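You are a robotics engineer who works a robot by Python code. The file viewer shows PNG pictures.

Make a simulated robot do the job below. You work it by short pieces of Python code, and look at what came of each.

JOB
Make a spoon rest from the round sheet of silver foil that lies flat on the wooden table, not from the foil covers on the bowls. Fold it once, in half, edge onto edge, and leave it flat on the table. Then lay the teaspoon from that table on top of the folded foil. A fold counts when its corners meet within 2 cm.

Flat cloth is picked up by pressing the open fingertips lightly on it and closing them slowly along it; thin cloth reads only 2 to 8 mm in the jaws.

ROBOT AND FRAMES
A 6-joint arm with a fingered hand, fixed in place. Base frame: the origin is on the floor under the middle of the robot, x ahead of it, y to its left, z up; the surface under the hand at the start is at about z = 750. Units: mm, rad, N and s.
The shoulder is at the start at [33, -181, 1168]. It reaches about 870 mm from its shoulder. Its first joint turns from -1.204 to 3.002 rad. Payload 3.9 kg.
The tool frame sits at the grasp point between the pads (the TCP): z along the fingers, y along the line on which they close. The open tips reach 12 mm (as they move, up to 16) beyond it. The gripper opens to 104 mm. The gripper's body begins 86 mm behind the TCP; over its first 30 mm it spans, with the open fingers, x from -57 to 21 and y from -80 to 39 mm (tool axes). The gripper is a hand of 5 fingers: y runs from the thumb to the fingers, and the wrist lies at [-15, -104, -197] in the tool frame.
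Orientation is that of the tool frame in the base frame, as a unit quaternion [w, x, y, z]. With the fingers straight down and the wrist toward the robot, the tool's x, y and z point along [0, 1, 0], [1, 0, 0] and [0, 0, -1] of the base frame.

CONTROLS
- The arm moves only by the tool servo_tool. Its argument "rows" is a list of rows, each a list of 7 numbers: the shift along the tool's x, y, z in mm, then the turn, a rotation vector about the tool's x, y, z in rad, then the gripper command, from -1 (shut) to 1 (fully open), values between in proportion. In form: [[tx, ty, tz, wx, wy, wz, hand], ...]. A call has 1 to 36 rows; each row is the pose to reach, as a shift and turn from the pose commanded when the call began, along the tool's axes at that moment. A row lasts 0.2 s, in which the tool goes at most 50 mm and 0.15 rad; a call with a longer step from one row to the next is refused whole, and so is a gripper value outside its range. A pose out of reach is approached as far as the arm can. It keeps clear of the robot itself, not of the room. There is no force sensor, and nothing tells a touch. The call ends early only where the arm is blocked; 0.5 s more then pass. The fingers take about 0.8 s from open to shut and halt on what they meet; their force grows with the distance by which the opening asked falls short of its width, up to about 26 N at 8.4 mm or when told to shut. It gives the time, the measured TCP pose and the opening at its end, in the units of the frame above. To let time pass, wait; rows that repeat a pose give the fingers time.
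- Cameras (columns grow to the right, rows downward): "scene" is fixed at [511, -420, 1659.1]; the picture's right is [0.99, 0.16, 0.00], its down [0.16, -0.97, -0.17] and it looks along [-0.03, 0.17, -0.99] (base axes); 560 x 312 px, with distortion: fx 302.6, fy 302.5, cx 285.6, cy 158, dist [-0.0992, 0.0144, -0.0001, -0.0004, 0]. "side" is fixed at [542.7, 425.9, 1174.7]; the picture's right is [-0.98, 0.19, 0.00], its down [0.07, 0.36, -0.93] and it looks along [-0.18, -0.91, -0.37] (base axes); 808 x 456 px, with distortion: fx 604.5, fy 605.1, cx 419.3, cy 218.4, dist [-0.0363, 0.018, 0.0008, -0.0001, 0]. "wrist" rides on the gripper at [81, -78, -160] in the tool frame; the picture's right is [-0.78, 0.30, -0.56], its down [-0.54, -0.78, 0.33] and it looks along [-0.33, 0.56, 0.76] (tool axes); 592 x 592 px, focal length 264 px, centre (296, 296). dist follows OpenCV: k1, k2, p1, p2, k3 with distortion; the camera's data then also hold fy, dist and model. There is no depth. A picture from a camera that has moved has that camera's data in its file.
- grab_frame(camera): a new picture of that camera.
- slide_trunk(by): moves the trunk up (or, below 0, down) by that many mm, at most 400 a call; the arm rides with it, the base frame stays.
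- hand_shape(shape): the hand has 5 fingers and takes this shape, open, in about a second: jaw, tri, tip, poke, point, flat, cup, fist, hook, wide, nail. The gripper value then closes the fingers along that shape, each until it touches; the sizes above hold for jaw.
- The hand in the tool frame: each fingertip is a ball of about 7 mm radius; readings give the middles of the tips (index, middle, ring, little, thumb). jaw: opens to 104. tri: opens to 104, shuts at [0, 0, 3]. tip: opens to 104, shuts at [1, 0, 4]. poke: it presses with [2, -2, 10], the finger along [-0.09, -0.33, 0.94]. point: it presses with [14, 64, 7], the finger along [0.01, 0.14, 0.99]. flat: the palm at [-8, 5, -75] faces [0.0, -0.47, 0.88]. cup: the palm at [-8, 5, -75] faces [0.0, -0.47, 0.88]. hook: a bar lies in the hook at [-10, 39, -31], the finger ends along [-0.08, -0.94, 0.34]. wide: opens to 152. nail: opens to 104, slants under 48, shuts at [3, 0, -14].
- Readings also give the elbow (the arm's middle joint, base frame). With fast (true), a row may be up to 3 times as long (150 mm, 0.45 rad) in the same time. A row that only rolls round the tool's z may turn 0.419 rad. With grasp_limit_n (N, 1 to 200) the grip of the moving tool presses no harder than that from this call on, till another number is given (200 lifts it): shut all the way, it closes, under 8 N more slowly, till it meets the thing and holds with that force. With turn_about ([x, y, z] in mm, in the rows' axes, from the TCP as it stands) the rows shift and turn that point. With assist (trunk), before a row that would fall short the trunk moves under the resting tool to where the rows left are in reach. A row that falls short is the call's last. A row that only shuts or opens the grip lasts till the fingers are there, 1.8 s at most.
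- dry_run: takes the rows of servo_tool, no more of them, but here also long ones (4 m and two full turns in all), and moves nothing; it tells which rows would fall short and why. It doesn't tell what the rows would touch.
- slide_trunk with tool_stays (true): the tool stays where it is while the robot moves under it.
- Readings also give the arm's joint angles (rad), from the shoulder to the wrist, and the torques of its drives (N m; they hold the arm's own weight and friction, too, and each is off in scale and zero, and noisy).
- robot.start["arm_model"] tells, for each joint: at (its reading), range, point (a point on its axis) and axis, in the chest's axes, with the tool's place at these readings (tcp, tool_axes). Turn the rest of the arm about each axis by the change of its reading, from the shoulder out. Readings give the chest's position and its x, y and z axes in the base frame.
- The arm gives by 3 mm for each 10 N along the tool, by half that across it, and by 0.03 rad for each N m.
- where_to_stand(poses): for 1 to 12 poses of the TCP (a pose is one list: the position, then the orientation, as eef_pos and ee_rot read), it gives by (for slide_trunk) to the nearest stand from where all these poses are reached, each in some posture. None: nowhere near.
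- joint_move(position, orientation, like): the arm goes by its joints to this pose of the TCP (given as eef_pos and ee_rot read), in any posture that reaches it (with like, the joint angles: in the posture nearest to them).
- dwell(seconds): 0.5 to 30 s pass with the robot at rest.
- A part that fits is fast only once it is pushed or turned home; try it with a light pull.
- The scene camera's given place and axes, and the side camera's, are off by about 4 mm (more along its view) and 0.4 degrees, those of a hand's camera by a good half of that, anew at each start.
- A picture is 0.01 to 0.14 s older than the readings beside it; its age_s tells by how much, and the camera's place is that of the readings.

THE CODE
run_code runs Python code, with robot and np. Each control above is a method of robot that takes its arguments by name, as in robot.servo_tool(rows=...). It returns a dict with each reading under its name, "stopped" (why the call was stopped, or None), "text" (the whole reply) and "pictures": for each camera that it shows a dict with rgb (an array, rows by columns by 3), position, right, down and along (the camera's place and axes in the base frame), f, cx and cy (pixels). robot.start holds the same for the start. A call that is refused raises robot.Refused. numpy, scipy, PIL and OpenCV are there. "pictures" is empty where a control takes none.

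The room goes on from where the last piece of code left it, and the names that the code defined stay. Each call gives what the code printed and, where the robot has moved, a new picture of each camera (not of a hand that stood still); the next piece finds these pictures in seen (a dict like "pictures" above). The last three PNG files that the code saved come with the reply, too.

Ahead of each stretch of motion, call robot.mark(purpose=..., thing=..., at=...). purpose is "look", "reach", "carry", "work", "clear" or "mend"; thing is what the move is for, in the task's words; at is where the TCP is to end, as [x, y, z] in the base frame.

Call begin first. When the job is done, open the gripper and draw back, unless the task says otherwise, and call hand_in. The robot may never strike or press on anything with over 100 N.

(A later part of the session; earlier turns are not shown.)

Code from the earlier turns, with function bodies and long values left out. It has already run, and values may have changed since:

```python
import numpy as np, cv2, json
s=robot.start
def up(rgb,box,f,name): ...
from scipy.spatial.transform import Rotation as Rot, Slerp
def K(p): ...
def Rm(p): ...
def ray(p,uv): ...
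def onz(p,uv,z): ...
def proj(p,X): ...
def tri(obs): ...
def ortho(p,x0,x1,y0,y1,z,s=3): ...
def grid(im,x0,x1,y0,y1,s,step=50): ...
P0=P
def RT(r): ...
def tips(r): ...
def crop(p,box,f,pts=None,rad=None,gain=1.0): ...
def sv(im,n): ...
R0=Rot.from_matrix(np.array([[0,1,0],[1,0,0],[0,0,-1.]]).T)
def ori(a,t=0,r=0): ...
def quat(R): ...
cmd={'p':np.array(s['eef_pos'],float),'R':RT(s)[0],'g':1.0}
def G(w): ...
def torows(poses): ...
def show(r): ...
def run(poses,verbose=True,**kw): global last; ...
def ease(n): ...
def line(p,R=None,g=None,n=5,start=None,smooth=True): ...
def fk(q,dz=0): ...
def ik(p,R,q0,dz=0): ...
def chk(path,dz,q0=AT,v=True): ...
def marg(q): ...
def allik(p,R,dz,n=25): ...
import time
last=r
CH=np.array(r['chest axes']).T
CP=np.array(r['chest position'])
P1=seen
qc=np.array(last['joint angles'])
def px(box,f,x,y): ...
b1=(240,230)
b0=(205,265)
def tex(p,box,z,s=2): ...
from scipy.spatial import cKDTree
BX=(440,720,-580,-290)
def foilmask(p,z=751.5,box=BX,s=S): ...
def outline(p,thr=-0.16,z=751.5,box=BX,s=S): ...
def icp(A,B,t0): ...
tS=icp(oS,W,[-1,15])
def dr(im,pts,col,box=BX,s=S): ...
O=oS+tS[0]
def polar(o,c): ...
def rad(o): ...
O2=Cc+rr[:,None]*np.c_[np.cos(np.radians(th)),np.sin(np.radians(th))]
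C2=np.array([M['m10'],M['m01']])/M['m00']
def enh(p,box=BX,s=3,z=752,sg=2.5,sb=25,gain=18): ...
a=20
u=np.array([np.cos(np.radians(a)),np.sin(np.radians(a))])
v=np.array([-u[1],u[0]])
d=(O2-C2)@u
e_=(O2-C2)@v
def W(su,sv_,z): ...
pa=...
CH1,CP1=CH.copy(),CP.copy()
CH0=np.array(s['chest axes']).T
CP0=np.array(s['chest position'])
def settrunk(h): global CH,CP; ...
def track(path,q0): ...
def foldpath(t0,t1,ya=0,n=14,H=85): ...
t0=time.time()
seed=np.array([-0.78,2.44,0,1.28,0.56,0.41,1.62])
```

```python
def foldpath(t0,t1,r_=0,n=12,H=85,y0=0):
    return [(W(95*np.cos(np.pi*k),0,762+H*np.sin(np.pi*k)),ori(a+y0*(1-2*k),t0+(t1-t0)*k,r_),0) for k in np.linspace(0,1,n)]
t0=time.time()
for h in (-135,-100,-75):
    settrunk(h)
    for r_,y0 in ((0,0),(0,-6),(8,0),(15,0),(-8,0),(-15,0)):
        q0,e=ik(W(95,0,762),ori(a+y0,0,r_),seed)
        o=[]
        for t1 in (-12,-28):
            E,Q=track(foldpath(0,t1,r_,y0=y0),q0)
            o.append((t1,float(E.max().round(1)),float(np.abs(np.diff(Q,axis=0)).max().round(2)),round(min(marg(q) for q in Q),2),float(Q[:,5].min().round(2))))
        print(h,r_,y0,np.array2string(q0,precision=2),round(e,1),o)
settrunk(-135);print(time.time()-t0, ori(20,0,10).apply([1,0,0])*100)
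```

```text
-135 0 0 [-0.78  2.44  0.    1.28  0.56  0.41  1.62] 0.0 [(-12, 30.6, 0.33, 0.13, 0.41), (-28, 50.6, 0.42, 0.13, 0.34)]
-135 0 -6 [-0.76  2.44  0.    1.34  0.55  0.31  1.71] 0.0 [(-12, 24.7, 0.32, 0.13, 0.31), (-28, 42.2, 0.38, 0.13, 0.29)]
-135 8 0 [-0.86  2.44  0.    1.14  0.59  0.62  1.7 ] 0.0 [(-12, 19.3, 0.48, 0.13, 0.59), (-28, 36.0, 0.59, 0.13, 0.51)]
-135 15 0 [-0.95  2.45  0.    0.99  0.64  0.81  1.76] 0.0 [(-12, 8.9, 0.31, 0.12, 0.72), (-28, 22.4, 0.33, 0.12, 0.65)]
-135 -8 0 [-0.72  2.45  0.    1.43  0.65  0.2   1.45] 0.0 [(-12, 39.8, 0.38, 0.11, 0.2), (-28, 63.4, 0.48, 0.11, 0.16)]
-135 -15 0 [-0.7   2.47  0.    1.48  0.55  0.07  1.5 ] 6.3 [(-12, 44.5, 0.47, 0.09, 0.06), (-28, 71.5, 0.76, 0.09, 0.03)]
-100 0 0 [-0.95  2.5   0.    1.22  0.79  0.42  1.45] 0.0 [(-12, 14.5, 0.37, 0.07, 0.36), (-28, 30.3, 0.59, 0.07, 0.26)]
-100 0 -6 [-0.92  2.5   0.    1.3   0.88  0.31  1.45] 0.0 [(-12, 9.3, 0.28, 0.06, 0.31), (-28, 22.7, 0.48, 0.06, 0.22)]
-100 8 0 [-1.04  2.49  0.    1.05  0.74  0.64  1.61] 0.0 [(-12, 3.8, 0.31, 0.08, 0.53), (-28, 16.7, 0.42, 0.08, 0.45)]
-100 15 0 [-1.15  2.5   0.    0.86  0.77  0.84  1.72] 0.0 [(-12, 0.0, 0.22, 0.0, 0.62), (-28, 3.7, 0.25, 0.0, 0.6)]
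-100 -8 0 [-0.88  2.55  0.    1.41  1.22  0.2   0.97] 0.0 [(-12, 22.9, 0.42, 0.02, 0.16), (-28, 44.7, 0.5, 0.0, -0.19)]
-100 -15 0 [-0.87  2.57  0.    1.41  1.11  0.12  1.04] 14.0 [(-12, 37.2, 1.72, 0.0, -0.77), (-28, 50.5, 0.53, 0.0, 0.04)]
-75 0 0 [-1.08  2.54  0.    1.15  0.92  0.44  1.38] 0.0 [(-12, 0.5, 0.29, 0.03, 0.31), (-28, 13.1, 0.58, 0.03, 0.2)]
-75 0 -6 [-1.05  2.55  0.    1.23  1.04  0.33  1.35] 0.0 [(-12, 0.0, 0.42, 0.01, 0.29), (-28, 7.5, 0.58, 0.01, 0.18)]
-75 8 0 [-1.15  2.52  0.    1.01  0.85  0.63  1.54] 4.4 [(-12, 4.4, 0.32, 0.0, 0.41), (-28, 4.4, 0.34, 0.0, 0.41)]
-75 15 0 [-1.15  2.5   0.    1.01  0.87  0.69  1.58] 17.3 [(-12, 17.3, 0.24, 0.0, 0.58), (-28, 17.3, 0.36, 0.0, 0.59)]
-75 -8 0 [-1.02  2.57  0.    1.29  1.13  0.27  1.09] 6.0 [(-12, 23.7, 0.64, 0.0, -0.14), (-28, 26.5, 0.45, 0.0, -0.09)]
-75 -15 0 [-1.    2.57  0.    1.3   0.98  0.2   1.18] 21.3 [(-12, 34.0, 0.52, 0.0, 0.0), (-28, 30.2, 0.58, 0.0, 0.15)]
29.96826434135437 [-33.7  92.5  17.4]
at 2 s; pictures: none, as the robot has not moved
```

```python
qc=np.array(last['joint angles'])
goal=W(95,0,788);Rg=ori(a,0)
qt,e=ik(goal,Rg,seed)
off=cmd['p']-fk(qc)[0]
pp=[]
for k in ease(16):
    q=qc+(qt-qc)*k; p,R,_=fk(q); pp.append((p+off*(1-k),R,1+(G(24)-1)*min(1,k*1.2)))
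pp[-1]=(goal,Rg,G(24))
print(np.array([p for p,_,_ in pp]).T, np.array([(R*R0.inv()).as_euler('ZYX',degrees=True) for _,R,_ in pp]).T)
dr_=robot.dry_run(rows=torows(pp))['text'];print(dr_)
if dr_.startswith('every row'):
    robot.mark(purpose='reach',thing='far rim of the round foil',at=goal.round(1).tolist())
    r=run(pp)
```

```text
[[ 506.6  515.3  528.4  544.7  562.9  581.8  600.5  617.8  633.1  645.6  655.   661.3  665.1  666.9  667.6  667.7]
 [-347.1 -354.8 -366.5 -380.8 -396.  -410.4 -422.  -429.4 -432.2 -430.6 -425.6 -418.6 -411.2 -404.6 -400.1 -398.5]
 [ 821.4  820.8  820.2  819.9  820.   820.5  820.9  820.7  819.1  815.8  810.9  804.9  798.7  793.2  789.4  788. ]] [[-0.3 -1.1 -2.1 -3.  -3.3 -3.  -1.7  0.5  3.4  6.7 10.1 13.3 16.  18.2 19.5 20. ]
 [-0.4 -1.3 -2.6 -4.2 -6.  -7.7 -9.1 -9.9 -9.9 -9.1 -7.6 -5.7 -3.6 -1.8 -0.5  0. ]
 [-0.3 -0.2 -0.   0.1  0.  -0.2 -0.5 -0.9 -1.3 -1.5 -1.5 -1.3 -0.9 -0.5 -0.1  0. ]]
every row is in reach
fingertips at the last pose, as now bent (base frame): [[719.0, -373.0, 785.0], [726.0, -388.0, 784.0], [732.0, -404.0, 788.0], [735.0, -419.0, 807.0], [611.0, -418.0, 787.0]]
t 6.8 stopped None pos [ 666.  -395.8  789. ] err [-1.7  2.7  1. ] roterr(deg) [-0.3  0.  -0. ] w 22.4
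 tips tool [[5.4, 18.8, 4.5], [-10.8, 18.9, 4.2], [-27.2, 20.3, -0.4], [-41.9, 21.6, -11.9], [0.8, -19.8, 2.9]]
 tips world [[681.8, -384.3, 784.4], [687.4, -399.5, 784.8], [694.4, -414.4, 789.5], [700.6, -427.8, 801.0], [647.1, -401.8, 786.1]]
 q [-0.695, 2.421, 0.0, 1.3, 0.375, 0.429, 1.782] tau [16.84, 5.28, -0.32, -8.06, 0.89, -0.13, -0.05]
at 7 s; pictures: scene, wrist, side
```

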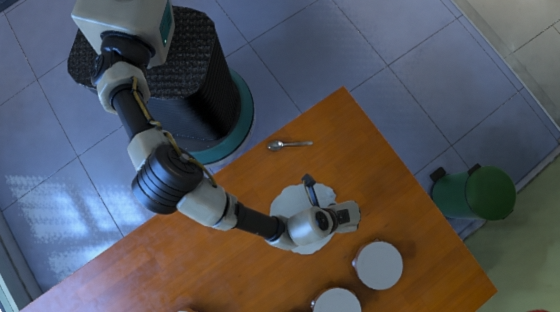

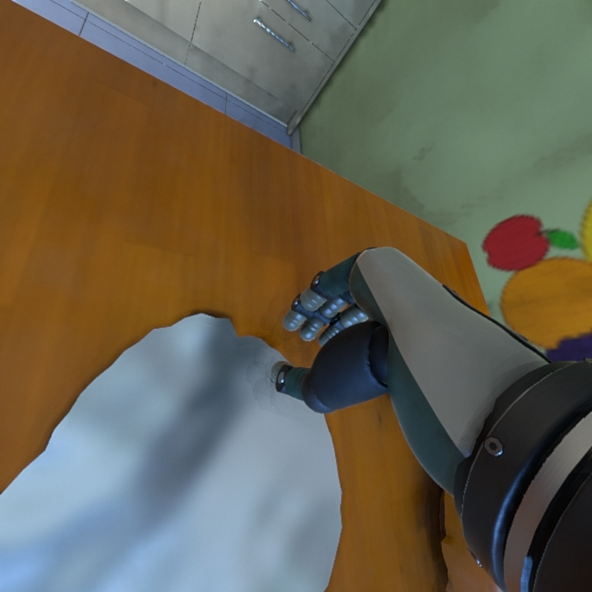

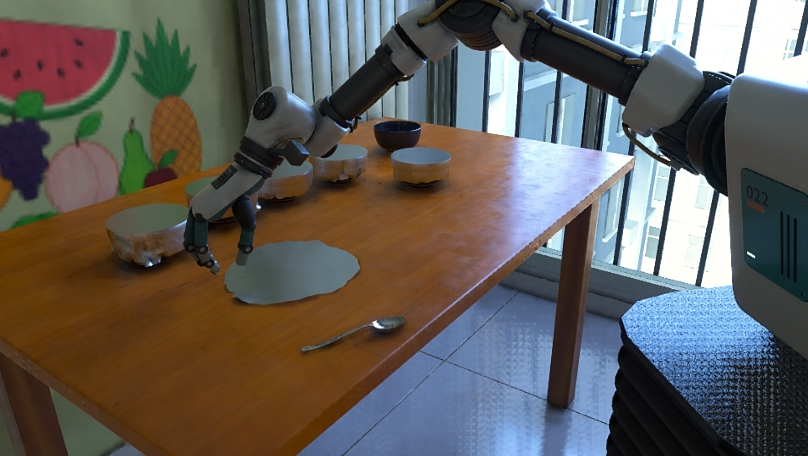

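```python
P2=seen
r=last
sv(crop(P2['side'],(170,200,290,310),8,tips(r),7,1.6),'a')
sv(crop(P2['wrist'],(200,260,380,440),5,tips(r),7,1.3),'b')
im=grid(ortho(P2['wrist'],*BX,752,3),*BX,3)
dr(im,O2,(255,0,0))
for t_ in tips(r): cv2.circle(im,(int((t_[0]-BX[0])*3),int((BX[3]-t_[1])*3)),21,(0,255,0),1)
sv(im,'c')
for nm,p2,p1,p0 in [('liptip',(231,318.5),px(b1,9,603,177),px(b0,9,487,197)),('notch',(237.5,335.5),px(b1,9,665,265),px(b0,9,547,265))]:
    print(nm,tri([(P2['wrist'],p2),(P1['wrist'],p1),(P0['wrist'],p0)]))
for box in [(560,700,-320,-230),(660,740,-340,-250)]:
    sc=[]
    for z in np.arange(746,756,.5):
        A=tex(P2['wrist'],box,z);B=tex(P1['wrist'],box,z);D=tex(P0['wrist'],box,z)
        sc.append((round(float(np.corrcoef(A.ravel(),B.ravel())[0,1]),3),round(float(np.corrcoef(A.ravel(),D.ravel())[0,1]),3),float(z)))
    print(box,sorted(sc)[::-1][:4])
```

```text
liptip (array([ 662.7, -354.9,  751. ]), [1.3, 0.6, 1.5])
notch (array([ 657.1, -369.4,  751. ]), [0.4, 0.2, 0.3])
(560, 700, -320, -230) [(0.28, 0.269, 749.0), (0.279, 0.27, 748.5), (0.278, 0.266, 749.5), (0.274, 0.269, 748.0)]
(660, 740, -340, -250) [(0.797, 0.772, 749.5), (0.794, 0.792, 749.0), (0.783, 0.749, 750.0), (0.774, 0.809, 748.5)]
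at 7 s; pictures: a.png, b.png, c.png
```

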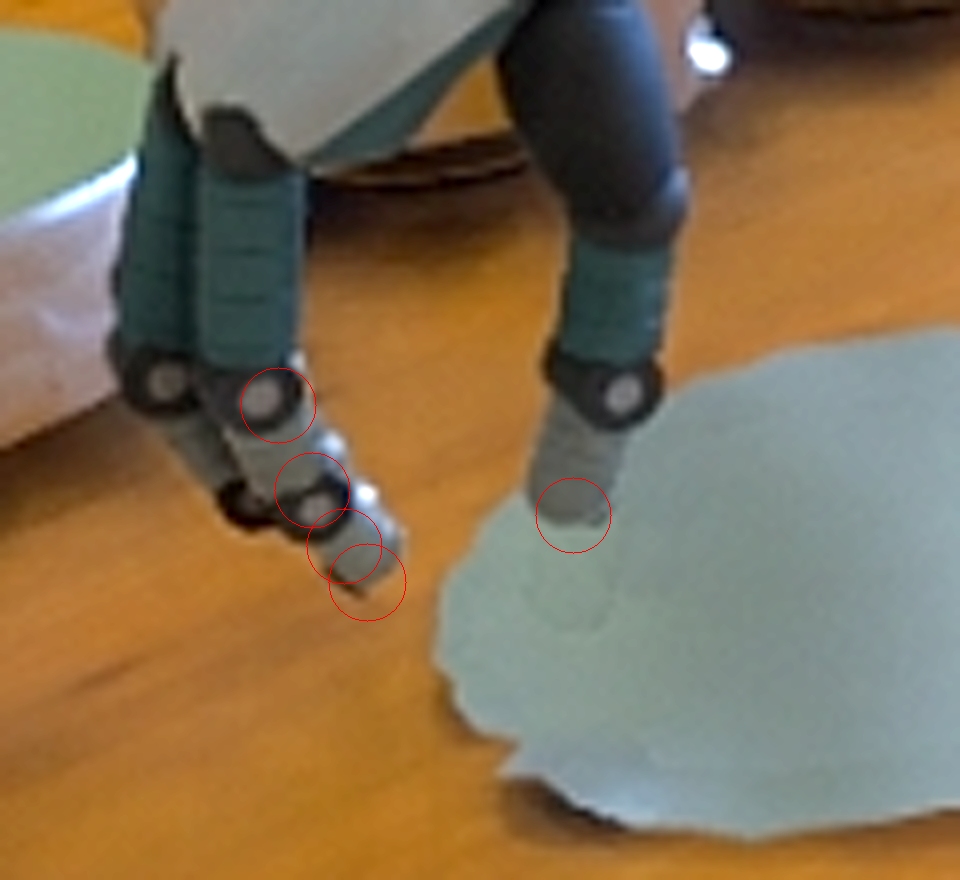

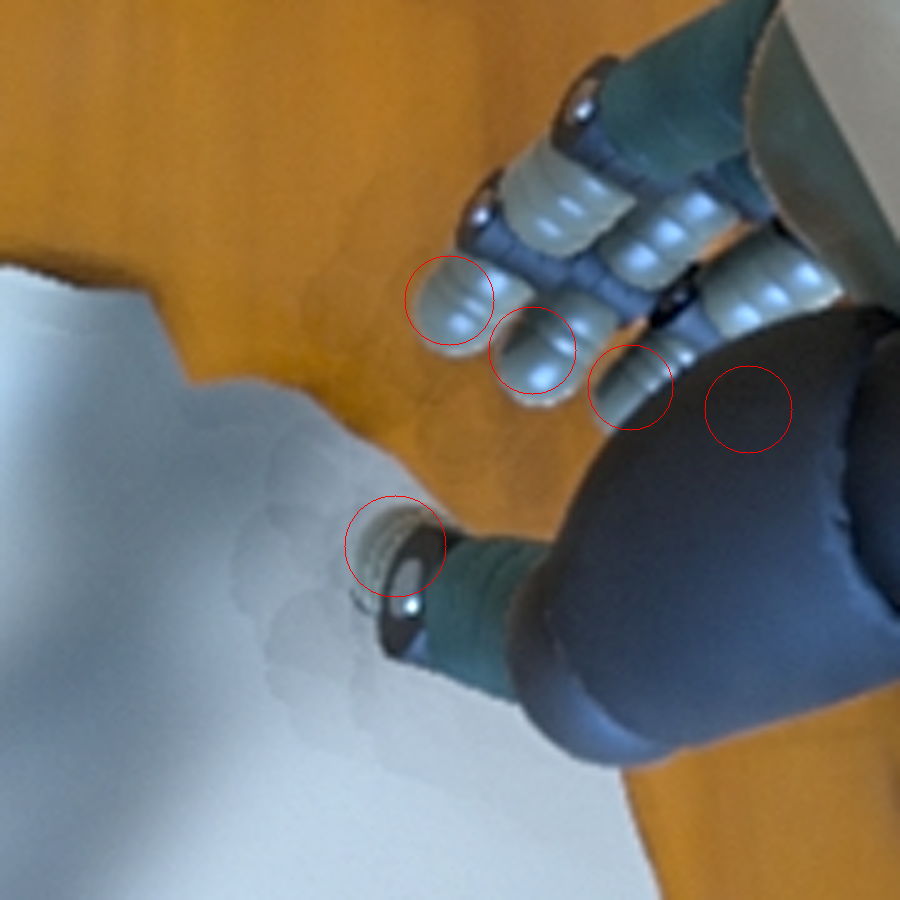

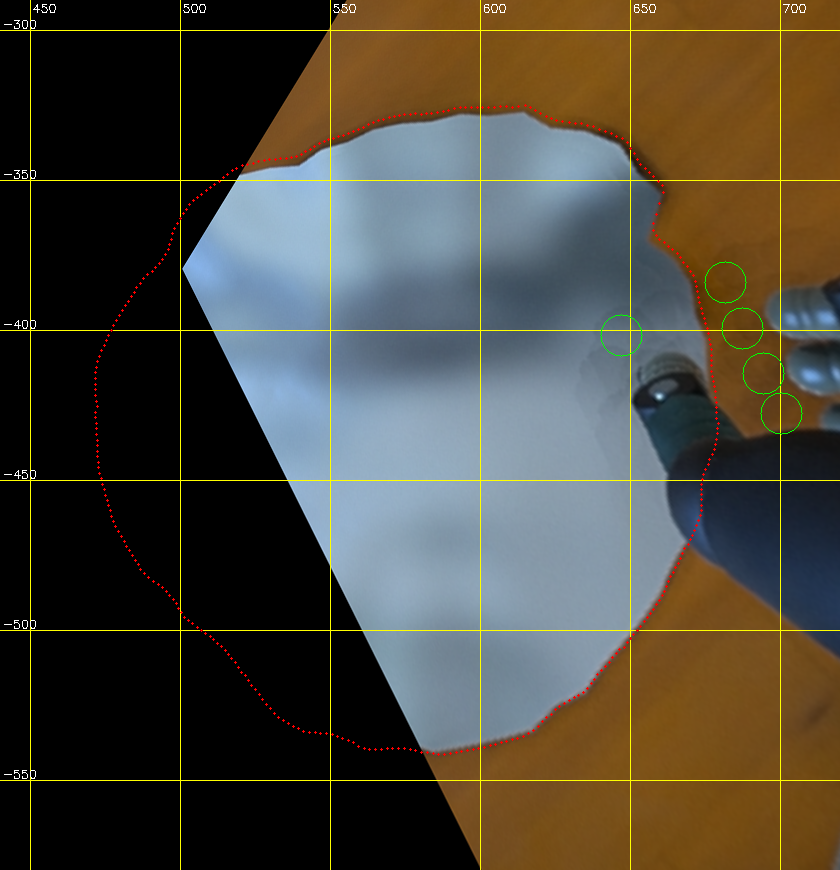

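```python
def uv_(p): 
    p=np.atleast_2d(p);return np.c_[(p[:,:2]-C2)@u,(p[:,:2]-C2)@v,p[:,2]]
goal=W(95.5,-1.5,762.5)
robot.mark(purpose='reach',thing='far rim of the round foil',at=goal.round(1).tolist())
r=run(line(goal,n=6))
print(uv_(tips(r)))
def look(r,sb=(170,210,290,320),wb=(200,260,380,440)):
    ps=robot.grab_frame(camera='side')['pictures']['side'];pw=robot.grab_frame(camera='wrist')['pictures']['wrist']
    sv(crop(ps,sb,int(960/(sb[2]-sb[0])),None,7,1.6),'a');sv(crop(pw,wb,int(900/(wb[2]-wb[0])),None,7,1.3),'b')
    return ps,pw
ps,pw=look(r)
```

```text
t 8.3 stopped None pos [ 667.3 -399.7  763.2] err [-1.4 -0.   0.7] roterr(deg) [-0.1  0.1 -0. ] w 22.4
 tips tool [[5.4, 18.8, 4.5], [-10.8, 18.9, 4.2], [-27.2, 20.3, -0.4], [-41.9, 21.6, -11.9], [0.8, -19.8, 2.9]]
 tips world [[683.1, -388.2, 758.7], [688.7, -403.4, 759.0], [695.7, -418.3, 763.6], [701.9, -431.7, 775.1], [648.4, -405.7, 760.3]]
 q [-0.756, 2.435, 0.0, 1.304, 0.52, 0.4, 1.651] tau [16.85, 5.19, -0.4, -7.86, 0.7, -0.17, -0.06]
[[113.    4.4 758.7]
 [113.1 -11.8 759. ]
 [114.5 -28.2 763.6]
 [115.8 -42.9 775.1]
 [ 74.4  -0.2 760.3]]
at 8 s; pictures: scene, wrist, side, a.png, b.png
```

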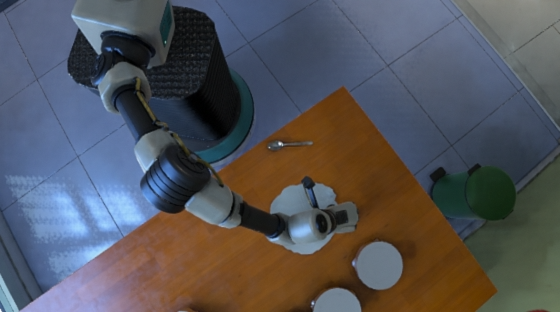

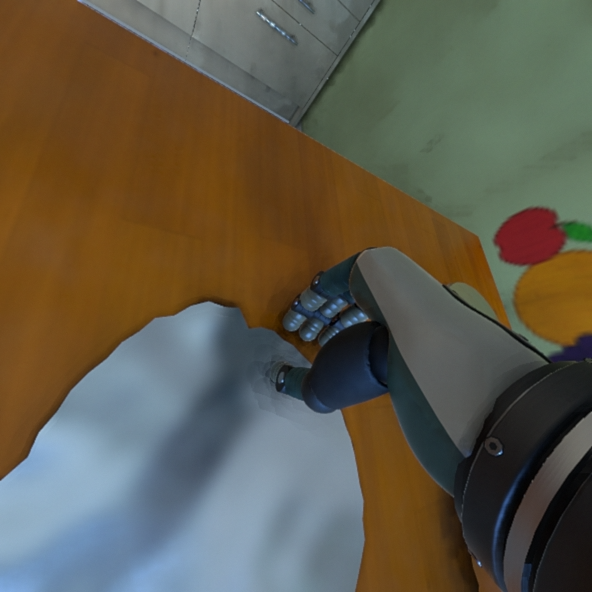

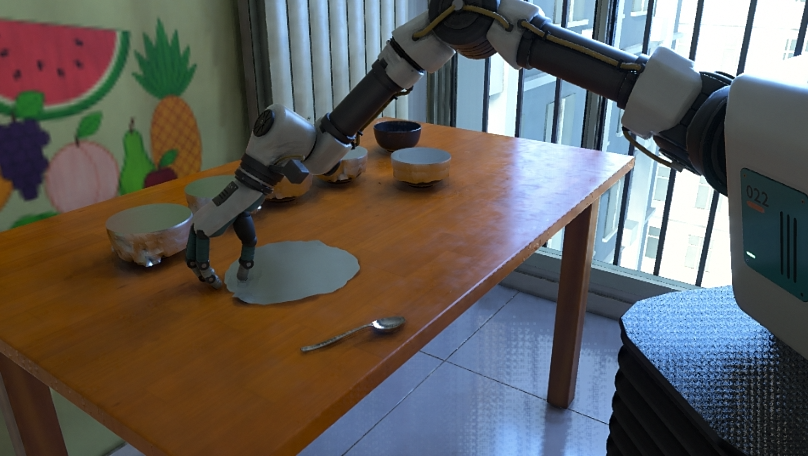

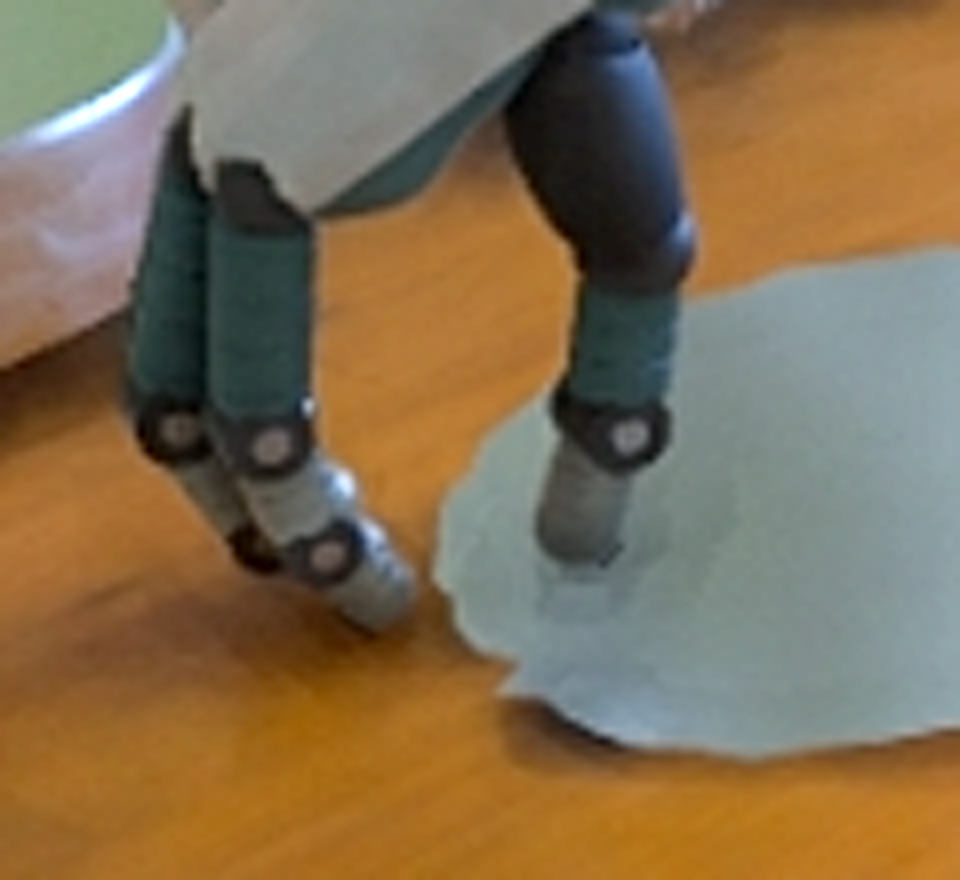

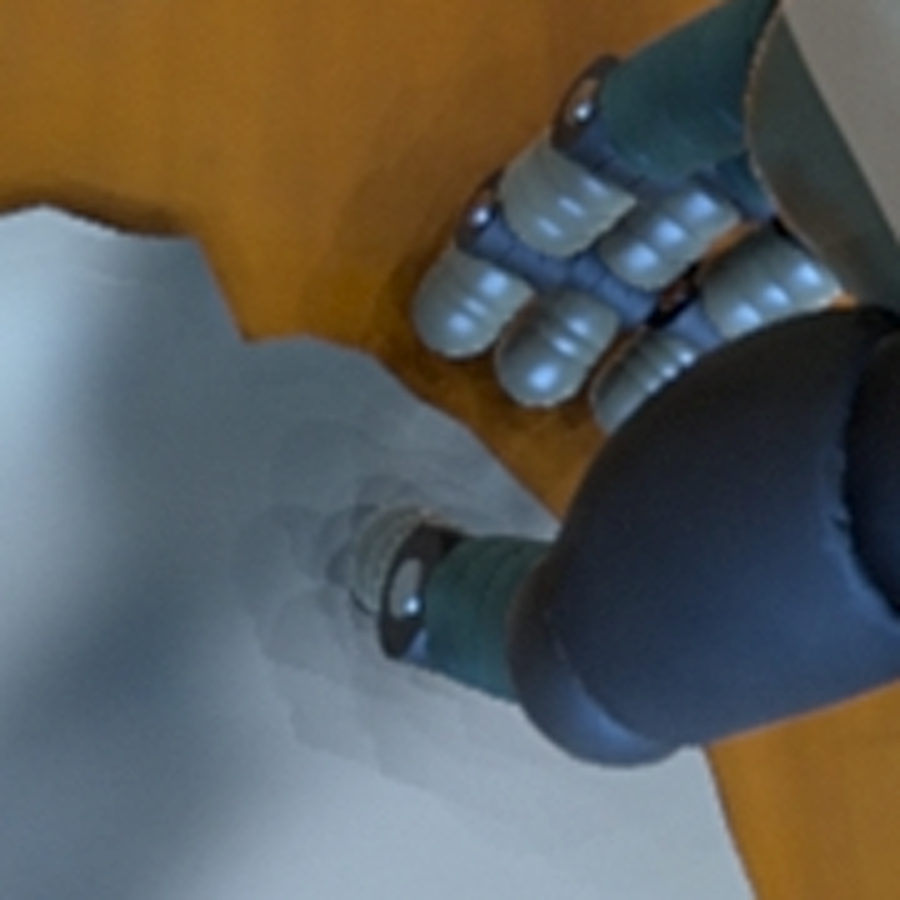

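```python
goal=W(95.5,-1.5,759.5)
r=run(line(goal,n=3))
print(uv_(tips(r)))
ps,pw=look(r)
```

```text
t 9.4 stopped None pos [ 667.4 -398.7  761.6] err [-1.3  1.   2.1] roterr(deg) [-0.1 -0.1 -0. ] w 26.2
 tips tool [[5.7, 18.5, 3.6], [-10.8, 18.9, 4.2], [-27.2, 20.3, -0.4], [-41.9, 21.6, -11.9], [-0.4, -19.8, 1.4]]
 tips world [[682.9, -387.0, 758.0], [688.9, -402.4, 757.4], [695.8, -417.3, 762.1], [702.0, -430.7, 773.6], [648.9, -405.8, 760.2]]
 q [-0.757, 2.436, 0.0, 1.307, 0.534, 0.396, 1.639] tau [15.21, 4.35, -0.33, -6.05, 0.66, -0.05, -0.15]
[[113.1   5.6 758. ]
 [113.5 -10.9 757.4]
 [114.9 -27.3 762.1]
 [116.2 -42.  773.6]
 [ 74.8  -0.5 760.2]]
at 9 s; pictures: scene, wrist, side, a.png, b.png
```

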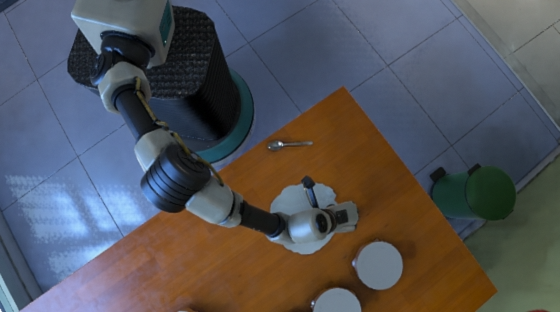

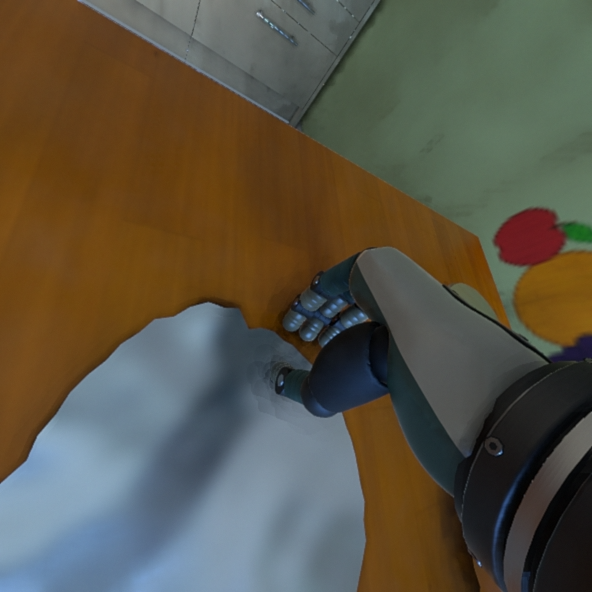

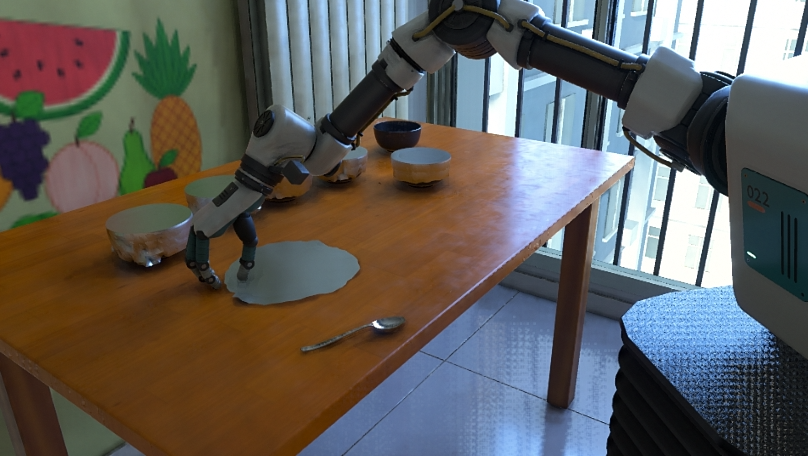

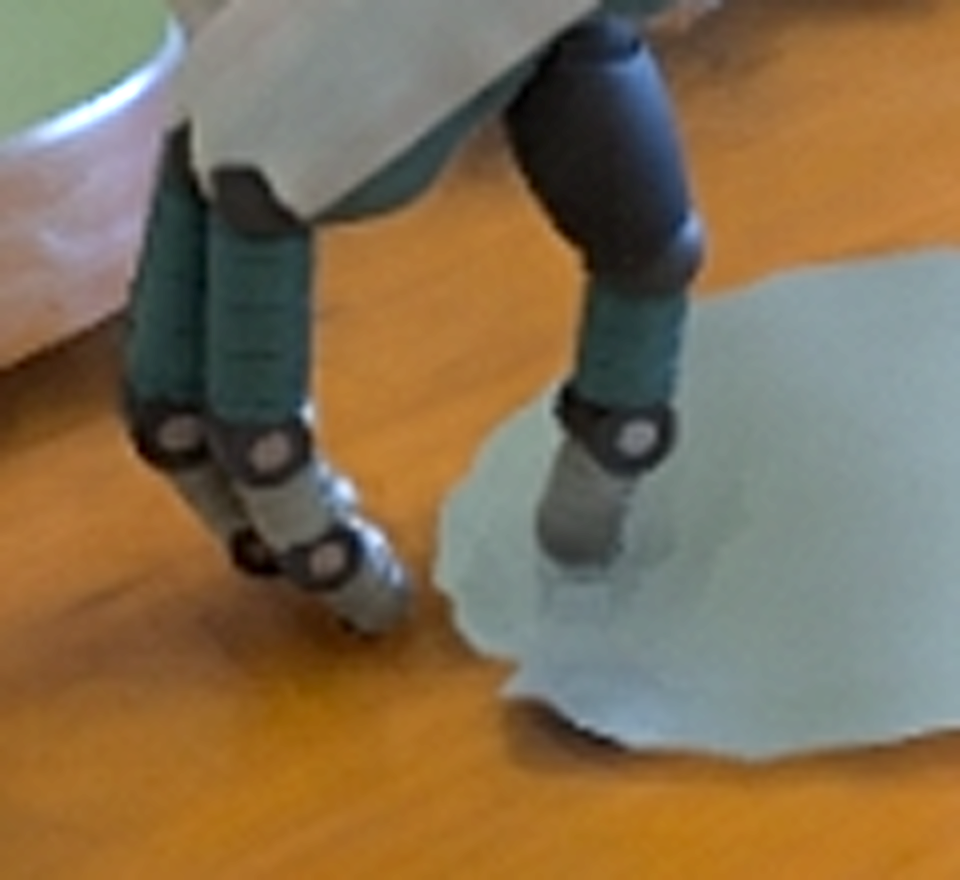

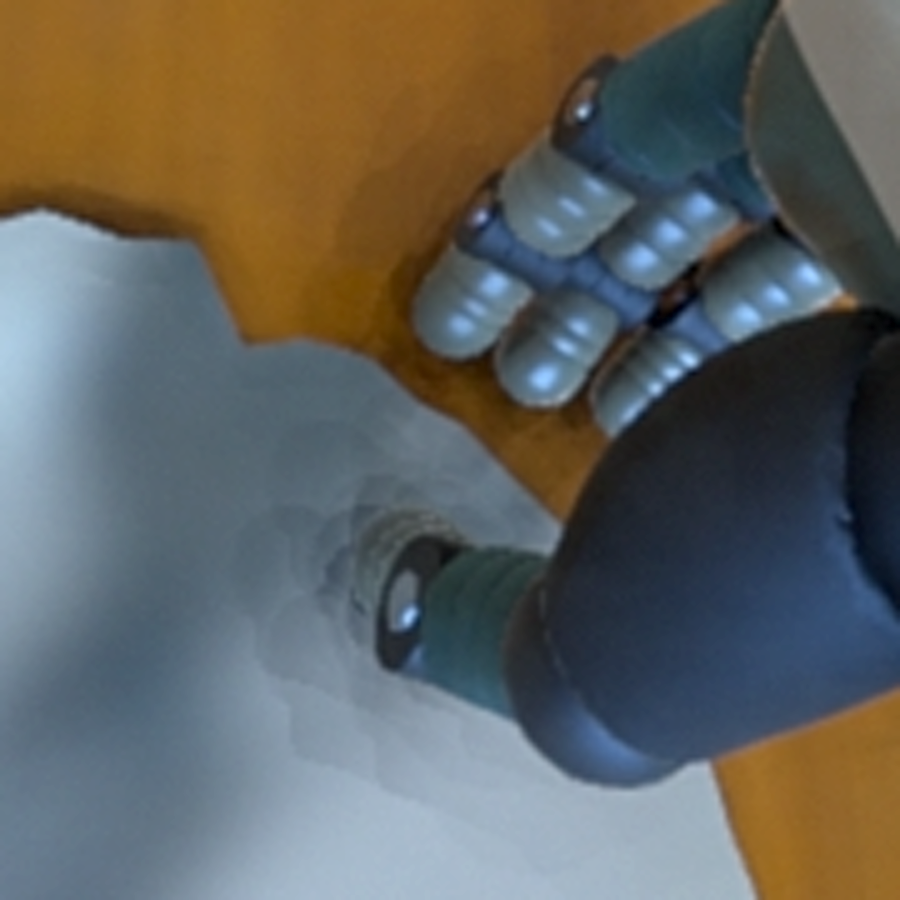

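```python
robot.mark(purpose='work',thing='pinch the rim of the round foil',at=W(88.5,-1.5,759.8).round(1).tolist())
pp=[(W(95.5-(24-w)/2,-1.5,759.8),cmd['R'],G(w)) for w in (20.5,17,13.5,10)]
r=run(pp)
print(uv_(tips(r)))
ps,pw=look(r)
```

```text
t 10.7 stopped None pos [ 660.  -402.4  761.2] err [-2.1 -0.3  1.4] roterr(deg) [-0.1 -0.1 -0. ] w 10.7
 tips tool [[5.7, 10.8, 3.2], [-11.0, 12.0, 3.4], [-27.2, 12.3, -0.1], [-42.8, 13.5, -11.7], [-0.1, -11.0, 1.4]]
 tips world [[668.2, -393.4, 758.0], [675.0, -408.6, 757.8], [680.8, -423.8, 761.4], [687.3, -438.0, 773.0], [649.7, -406.2, 759.8]]
 q [-0.742, 2.414, 0.0, 1.328, 0.506, 0.387, 1.641] tau [15.32, 5.42, -0.3, -7.63, 0.71, -0.09, -0.06]
[[ 97.2   4.6 758. ]
 [ 98.4 -12.1 757.8]
 [ 98.7 -28.3 761.4]
 [ 99.8 -43.9 773. ]
 [ 75.4  -1.2 759.8]]
at 11 s; pictures: scene, wrist, side, a.png, b.png
```

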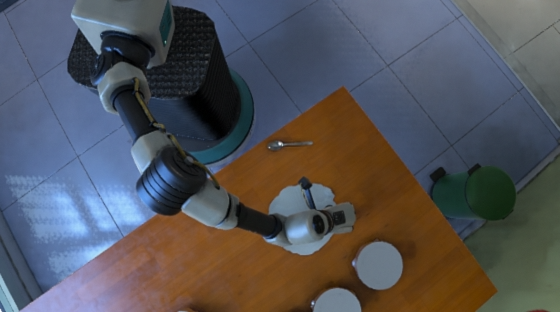

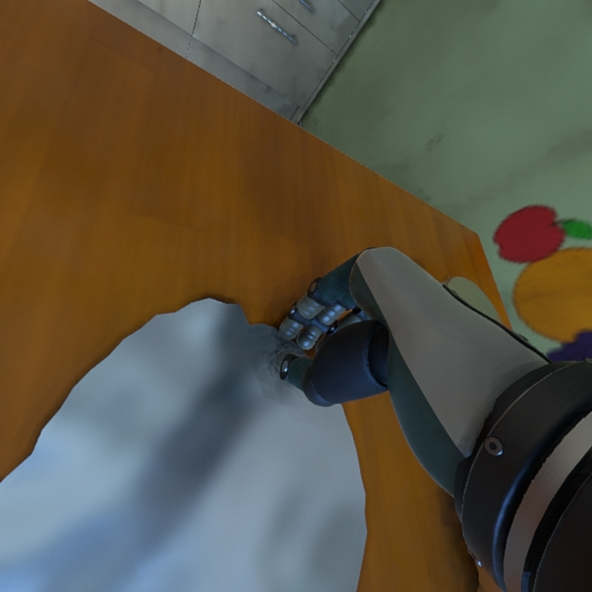

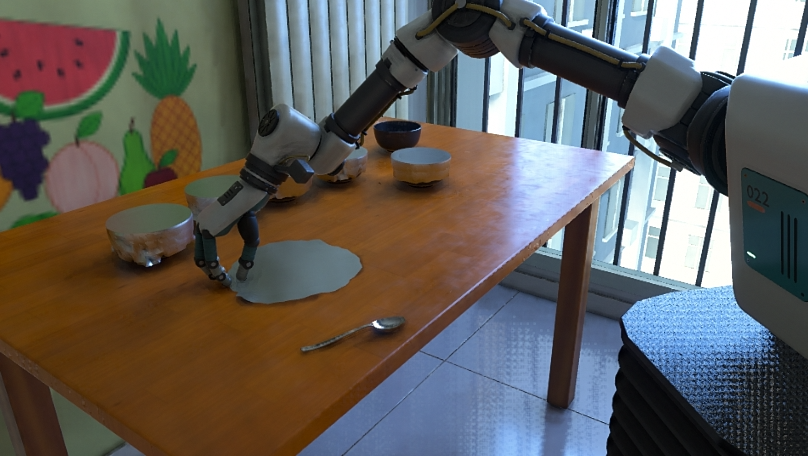

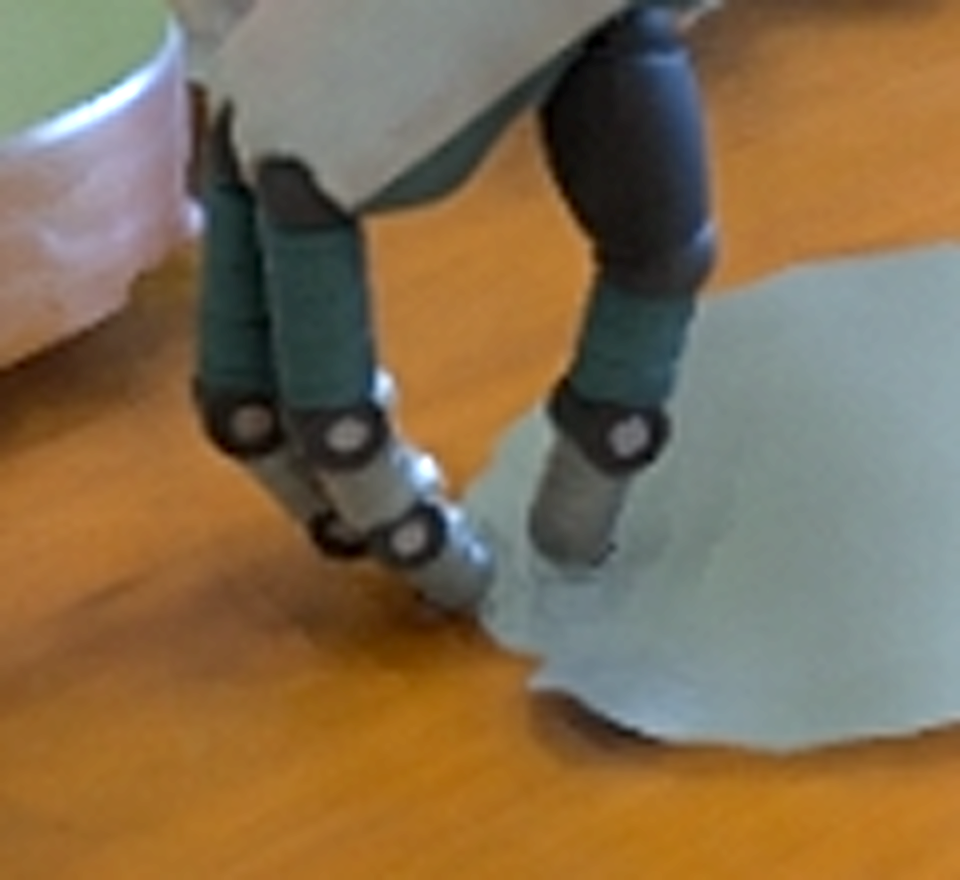

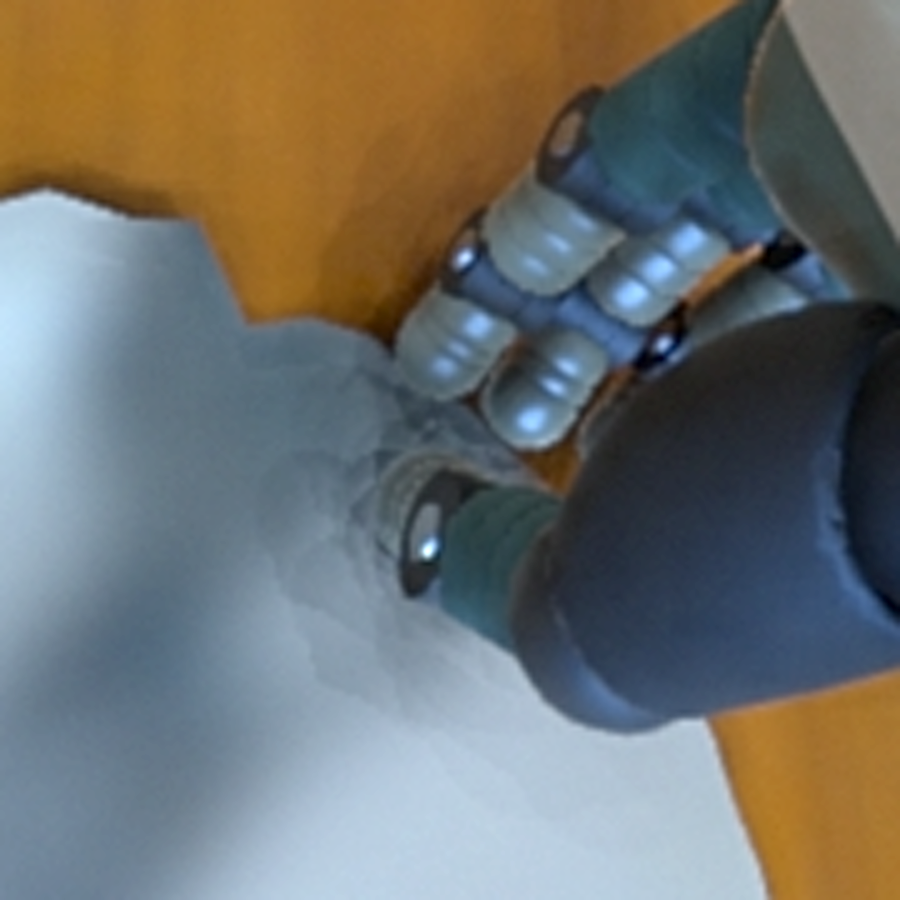

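```python
P3=seen
def outl_side(ps): return outline(ps)+tS[0]
oS3=outl_side(P3['side']);oW3=outline(P3['wrist'])
def rigid(A,B,n=40,thr=4):
    # fit B ~ R(A)+t, A model
    T=cKDTree(B);c=A.mean(0);R=np.eye(2);t=np.zeros(2)
    for i in range(n):
        X=(A-c)@R.T+c+t;d,j=T.query(X);k=d<(12 if i<10 else thr)
        a0=A[k]-c;b0=B[j[k]]-c;H=(a0-a0.mean(0)).T@(b0-b0.mean(0));an=np.arctan2(H[0,1]-H[1,0],H[0,0]+H[1,1])
        R=np.array([[np.cos(an),-np.sin(an)],[np.sin(an),np.cos(an)]]);t=b0.mean(0)-R@a0.mean(0)
    return np.degrees(an),t,k.mean(),(A-c)@R.T+c+t
an,t_,fr,X=rigid(O[::3],oS3);print(an,t_,t_@u,t_@v,fr)
im=grid(ortho(P3['wrist'],*BX,752,3),*BX,3)
dr(im,O2+t_,(255,0,0))
for p_ in tips(last): cv2.circle(im,(int((p_[0]-BX[0])*3),int((BX[3]-p_[1])*3)),21,(0,255,0),1)
sv(im,'c')
sv(crop(P3['side'],(205,255,265,305),16,None,7,1.9),'a')
```

```text
0.4799229812910754 [-3.5 -2.2] -4.049388188674801 -0.8874742814366331 0.8974358974358975
at 11 s; pictures: c.png, a.png
```

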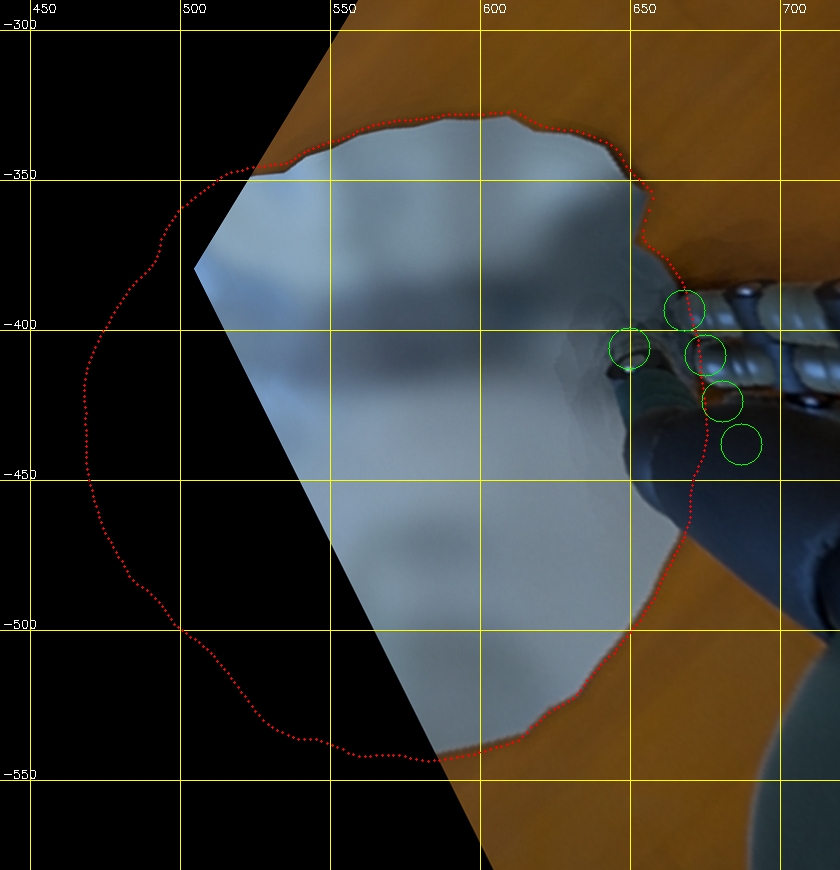

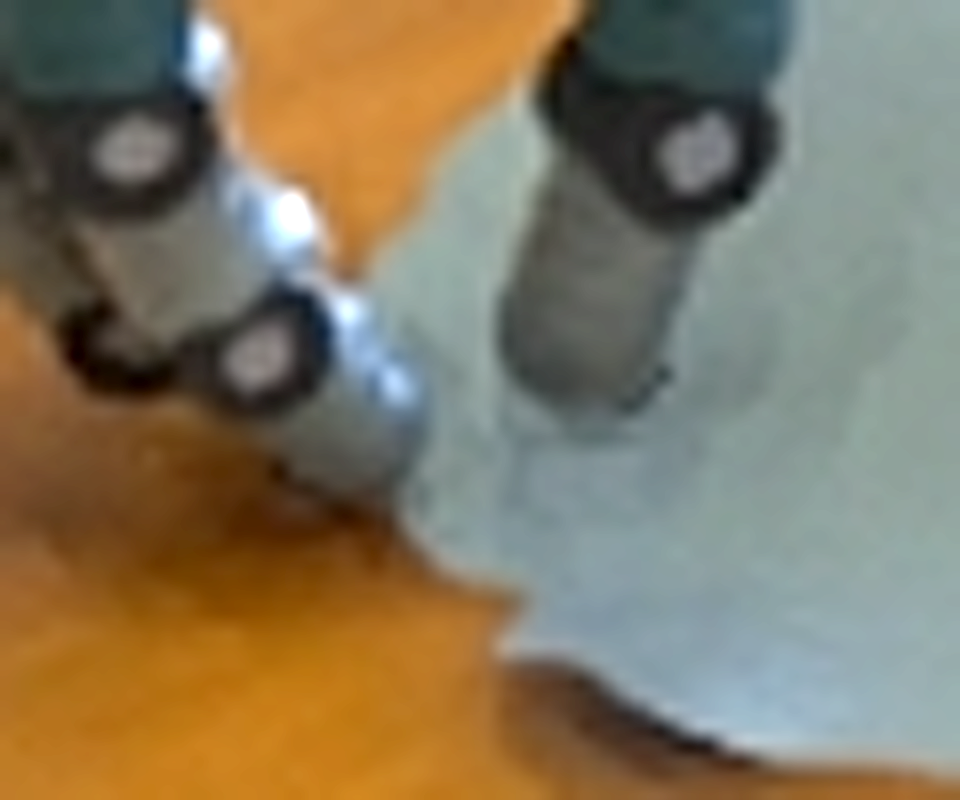

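```python
C2=C2+t_;O2=O2+t_;O=X if False else O+t_
pre=W(0.5,-2,773)
pa=[(W(0,-2,763),ori(a,0),0),(W(30,-2,830),ori(a,0),0),(W(70,-2,870),ori(a,0),0),(W(50,-2,830),ori(a,-20),0),(W(10,-2,770),ori(a,-30),0)]
chk(pa,0,np.array(last['joint angles']))
p0=cmd['p'].copy();pp=[]
n=10
for k in ease(n):
    p=p0+(pre-p0)*k; p[2]=p0[2]+(pre[2]-p0[2])*k
    pp.append([p,cmd['R'],G(10+(60-10)*k)])
for i,zz in enumerate([767,774,778,780,781,780,778,776,774,773]): pp[i][0][2]=zz
pp[0][0][:2]=p0[:2];pp[0][2]=cmd['g']
pp=[tuple(x) for x in pp]
dr_=robot.dry_run(rows=torows(pp))['text'];print(dr_)
if dr_.startswith('every row'):
    robot.mark(purpose='reach',thing='middle of the round foil (its fold line)',at=pre.round(1).tolist())
    r=run(pp);print(uv_(tips(r)))
```

```text
[ 576. -435.  763.] [-0.52  2.08  0.    1.47 -0.13  0.37  1.94] 0.0 elbow [ 214. -468. 1115.] wr [ 483. -485.  960.]
   [ 604. -425.  830.] [-0.45  2.19  0.    1.39 -0.16  0.5   2.09] 0.0 elbow [ 226. -449. 1147.] wr [ 511. -475. 1027.]
   [ 641. -411.  870.] [-0.49  2.34  0.    1.27  0.    0.59  2.07] 0.0 elbow [ 257. -419. 1167.] wr [ 548. -461. 1067.]
   [ 623. -418.  830.] [-0.37  2.06  0.    1.73  1.04  0.18  0.8 ] 0.0 elbow [ 194. -472. 1128.] wr [ 472. -489.  980.]
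   [ 585. -432.  770.] [-0.38  1.85  0.    1.82  1.55  0.29  0.09] 0.0 elbow [ 156. -499. 1074.] wr [ 412. -510.  889.]
every row is in reach
fingertips at the last pose, as now bent (base frame): [[583.0, -425.0, 770.0], [590.0, -441.0, 770.0], [596.0, -456.0, 774.0], [603.0, -470.0, 785.0], [564.0, -439.0, 772.0]]
t 13.2 stopped None pos [ 577.1 -434.3  775.4] err [1.  0.6 2.4] roterr(deg) [-0.3  0.  -0. ] w 59.5
 tips tool [[6.2, 35.8, 4.4], [-10.7, 37.3, 4.2], [-26.6, 36.9, 0.5], [-43.3, 40.6, -11.4], [-0.2, -38.1, 2.6]]
 tips world [[608.6, -416.3, 770.9], [615.8, -431.6, 771.2], [620.9, -446.7, 774.9], [630.0, -461.1, 786.9], [541.4, -447.5, 772.9]]
 q [-0.464, 2.079, 0.0, 1.473, -0.25, 0.396, 2.061] tau [12.94, 8.7, -0.34, -5.8, 0.98, -0.29, -0.06]
[[ 37.4   4.3 770.9]
 [ 38.9 -12.6 771.2]
 [ 38.5 -28.4 774.9]
 [ 42.2 -45.1 786.9]
 [-36.5  -2.  772.9]]
at 13 s; pictures: scene, wrist, side
```

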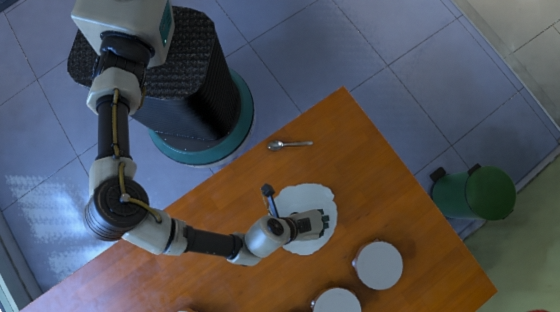

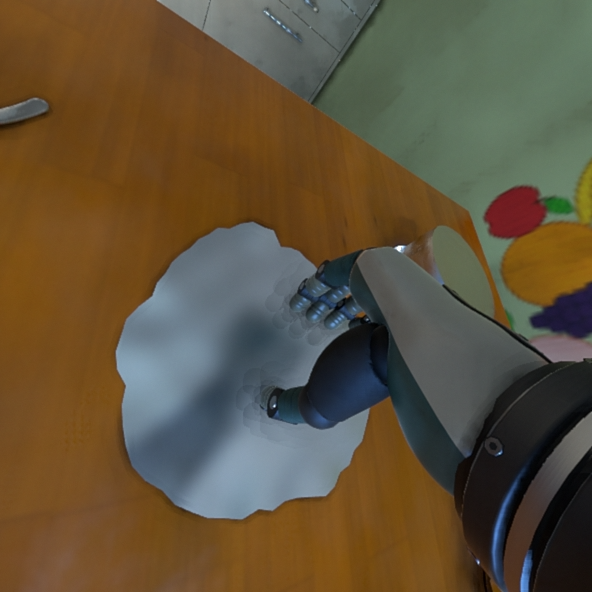

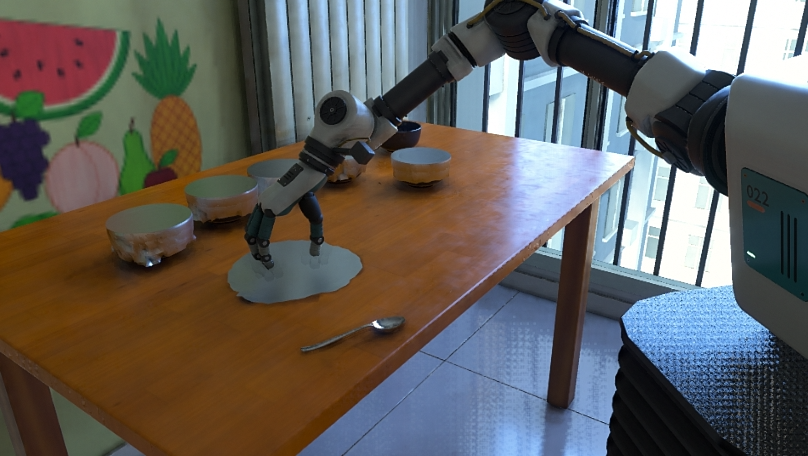

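```python
P4=seen
oW4=outline(P4['wrist'])
an,t4,fr,X=rigid(O2,oW4);print(an,t4,t4@u,t4@v,fr)
an,t5,fr,X5=rigid(O[::3],outl_side(P4['side']));print(an,t5,t5@u,t5@v,fr)
im=grid(ortho(P4['wrist'],*BX,752,3),*BX,3)
dr(im,O2,(255,0,0))
for p_ in tips(last): cv2.circle(im,(int((p_[0]-BX[0])*3),int((BX[3]-p_[1])*3)),21,(0,255,0),1)
sv(im,'c')
q_=uv_(np.c_[oW4,np.zeros(len(oW4))]);k=np.hypot(q_[:,0],q_[:,1])<122;print(q_[k,0].min(),q_[k,1].max())
```

```text
0.5122128537484424 [ 0.4 -0.4] 0.2563784824708997 -0.4722096005183601 0.7805555555555556
0.5920748905440472 [-0.9 -0.5] -0.9945350148544861 -0.17320957570638207 0.9407051282051282
-105.69197628607084 98.56861058830621
at 13 s; pictures: c.png
```

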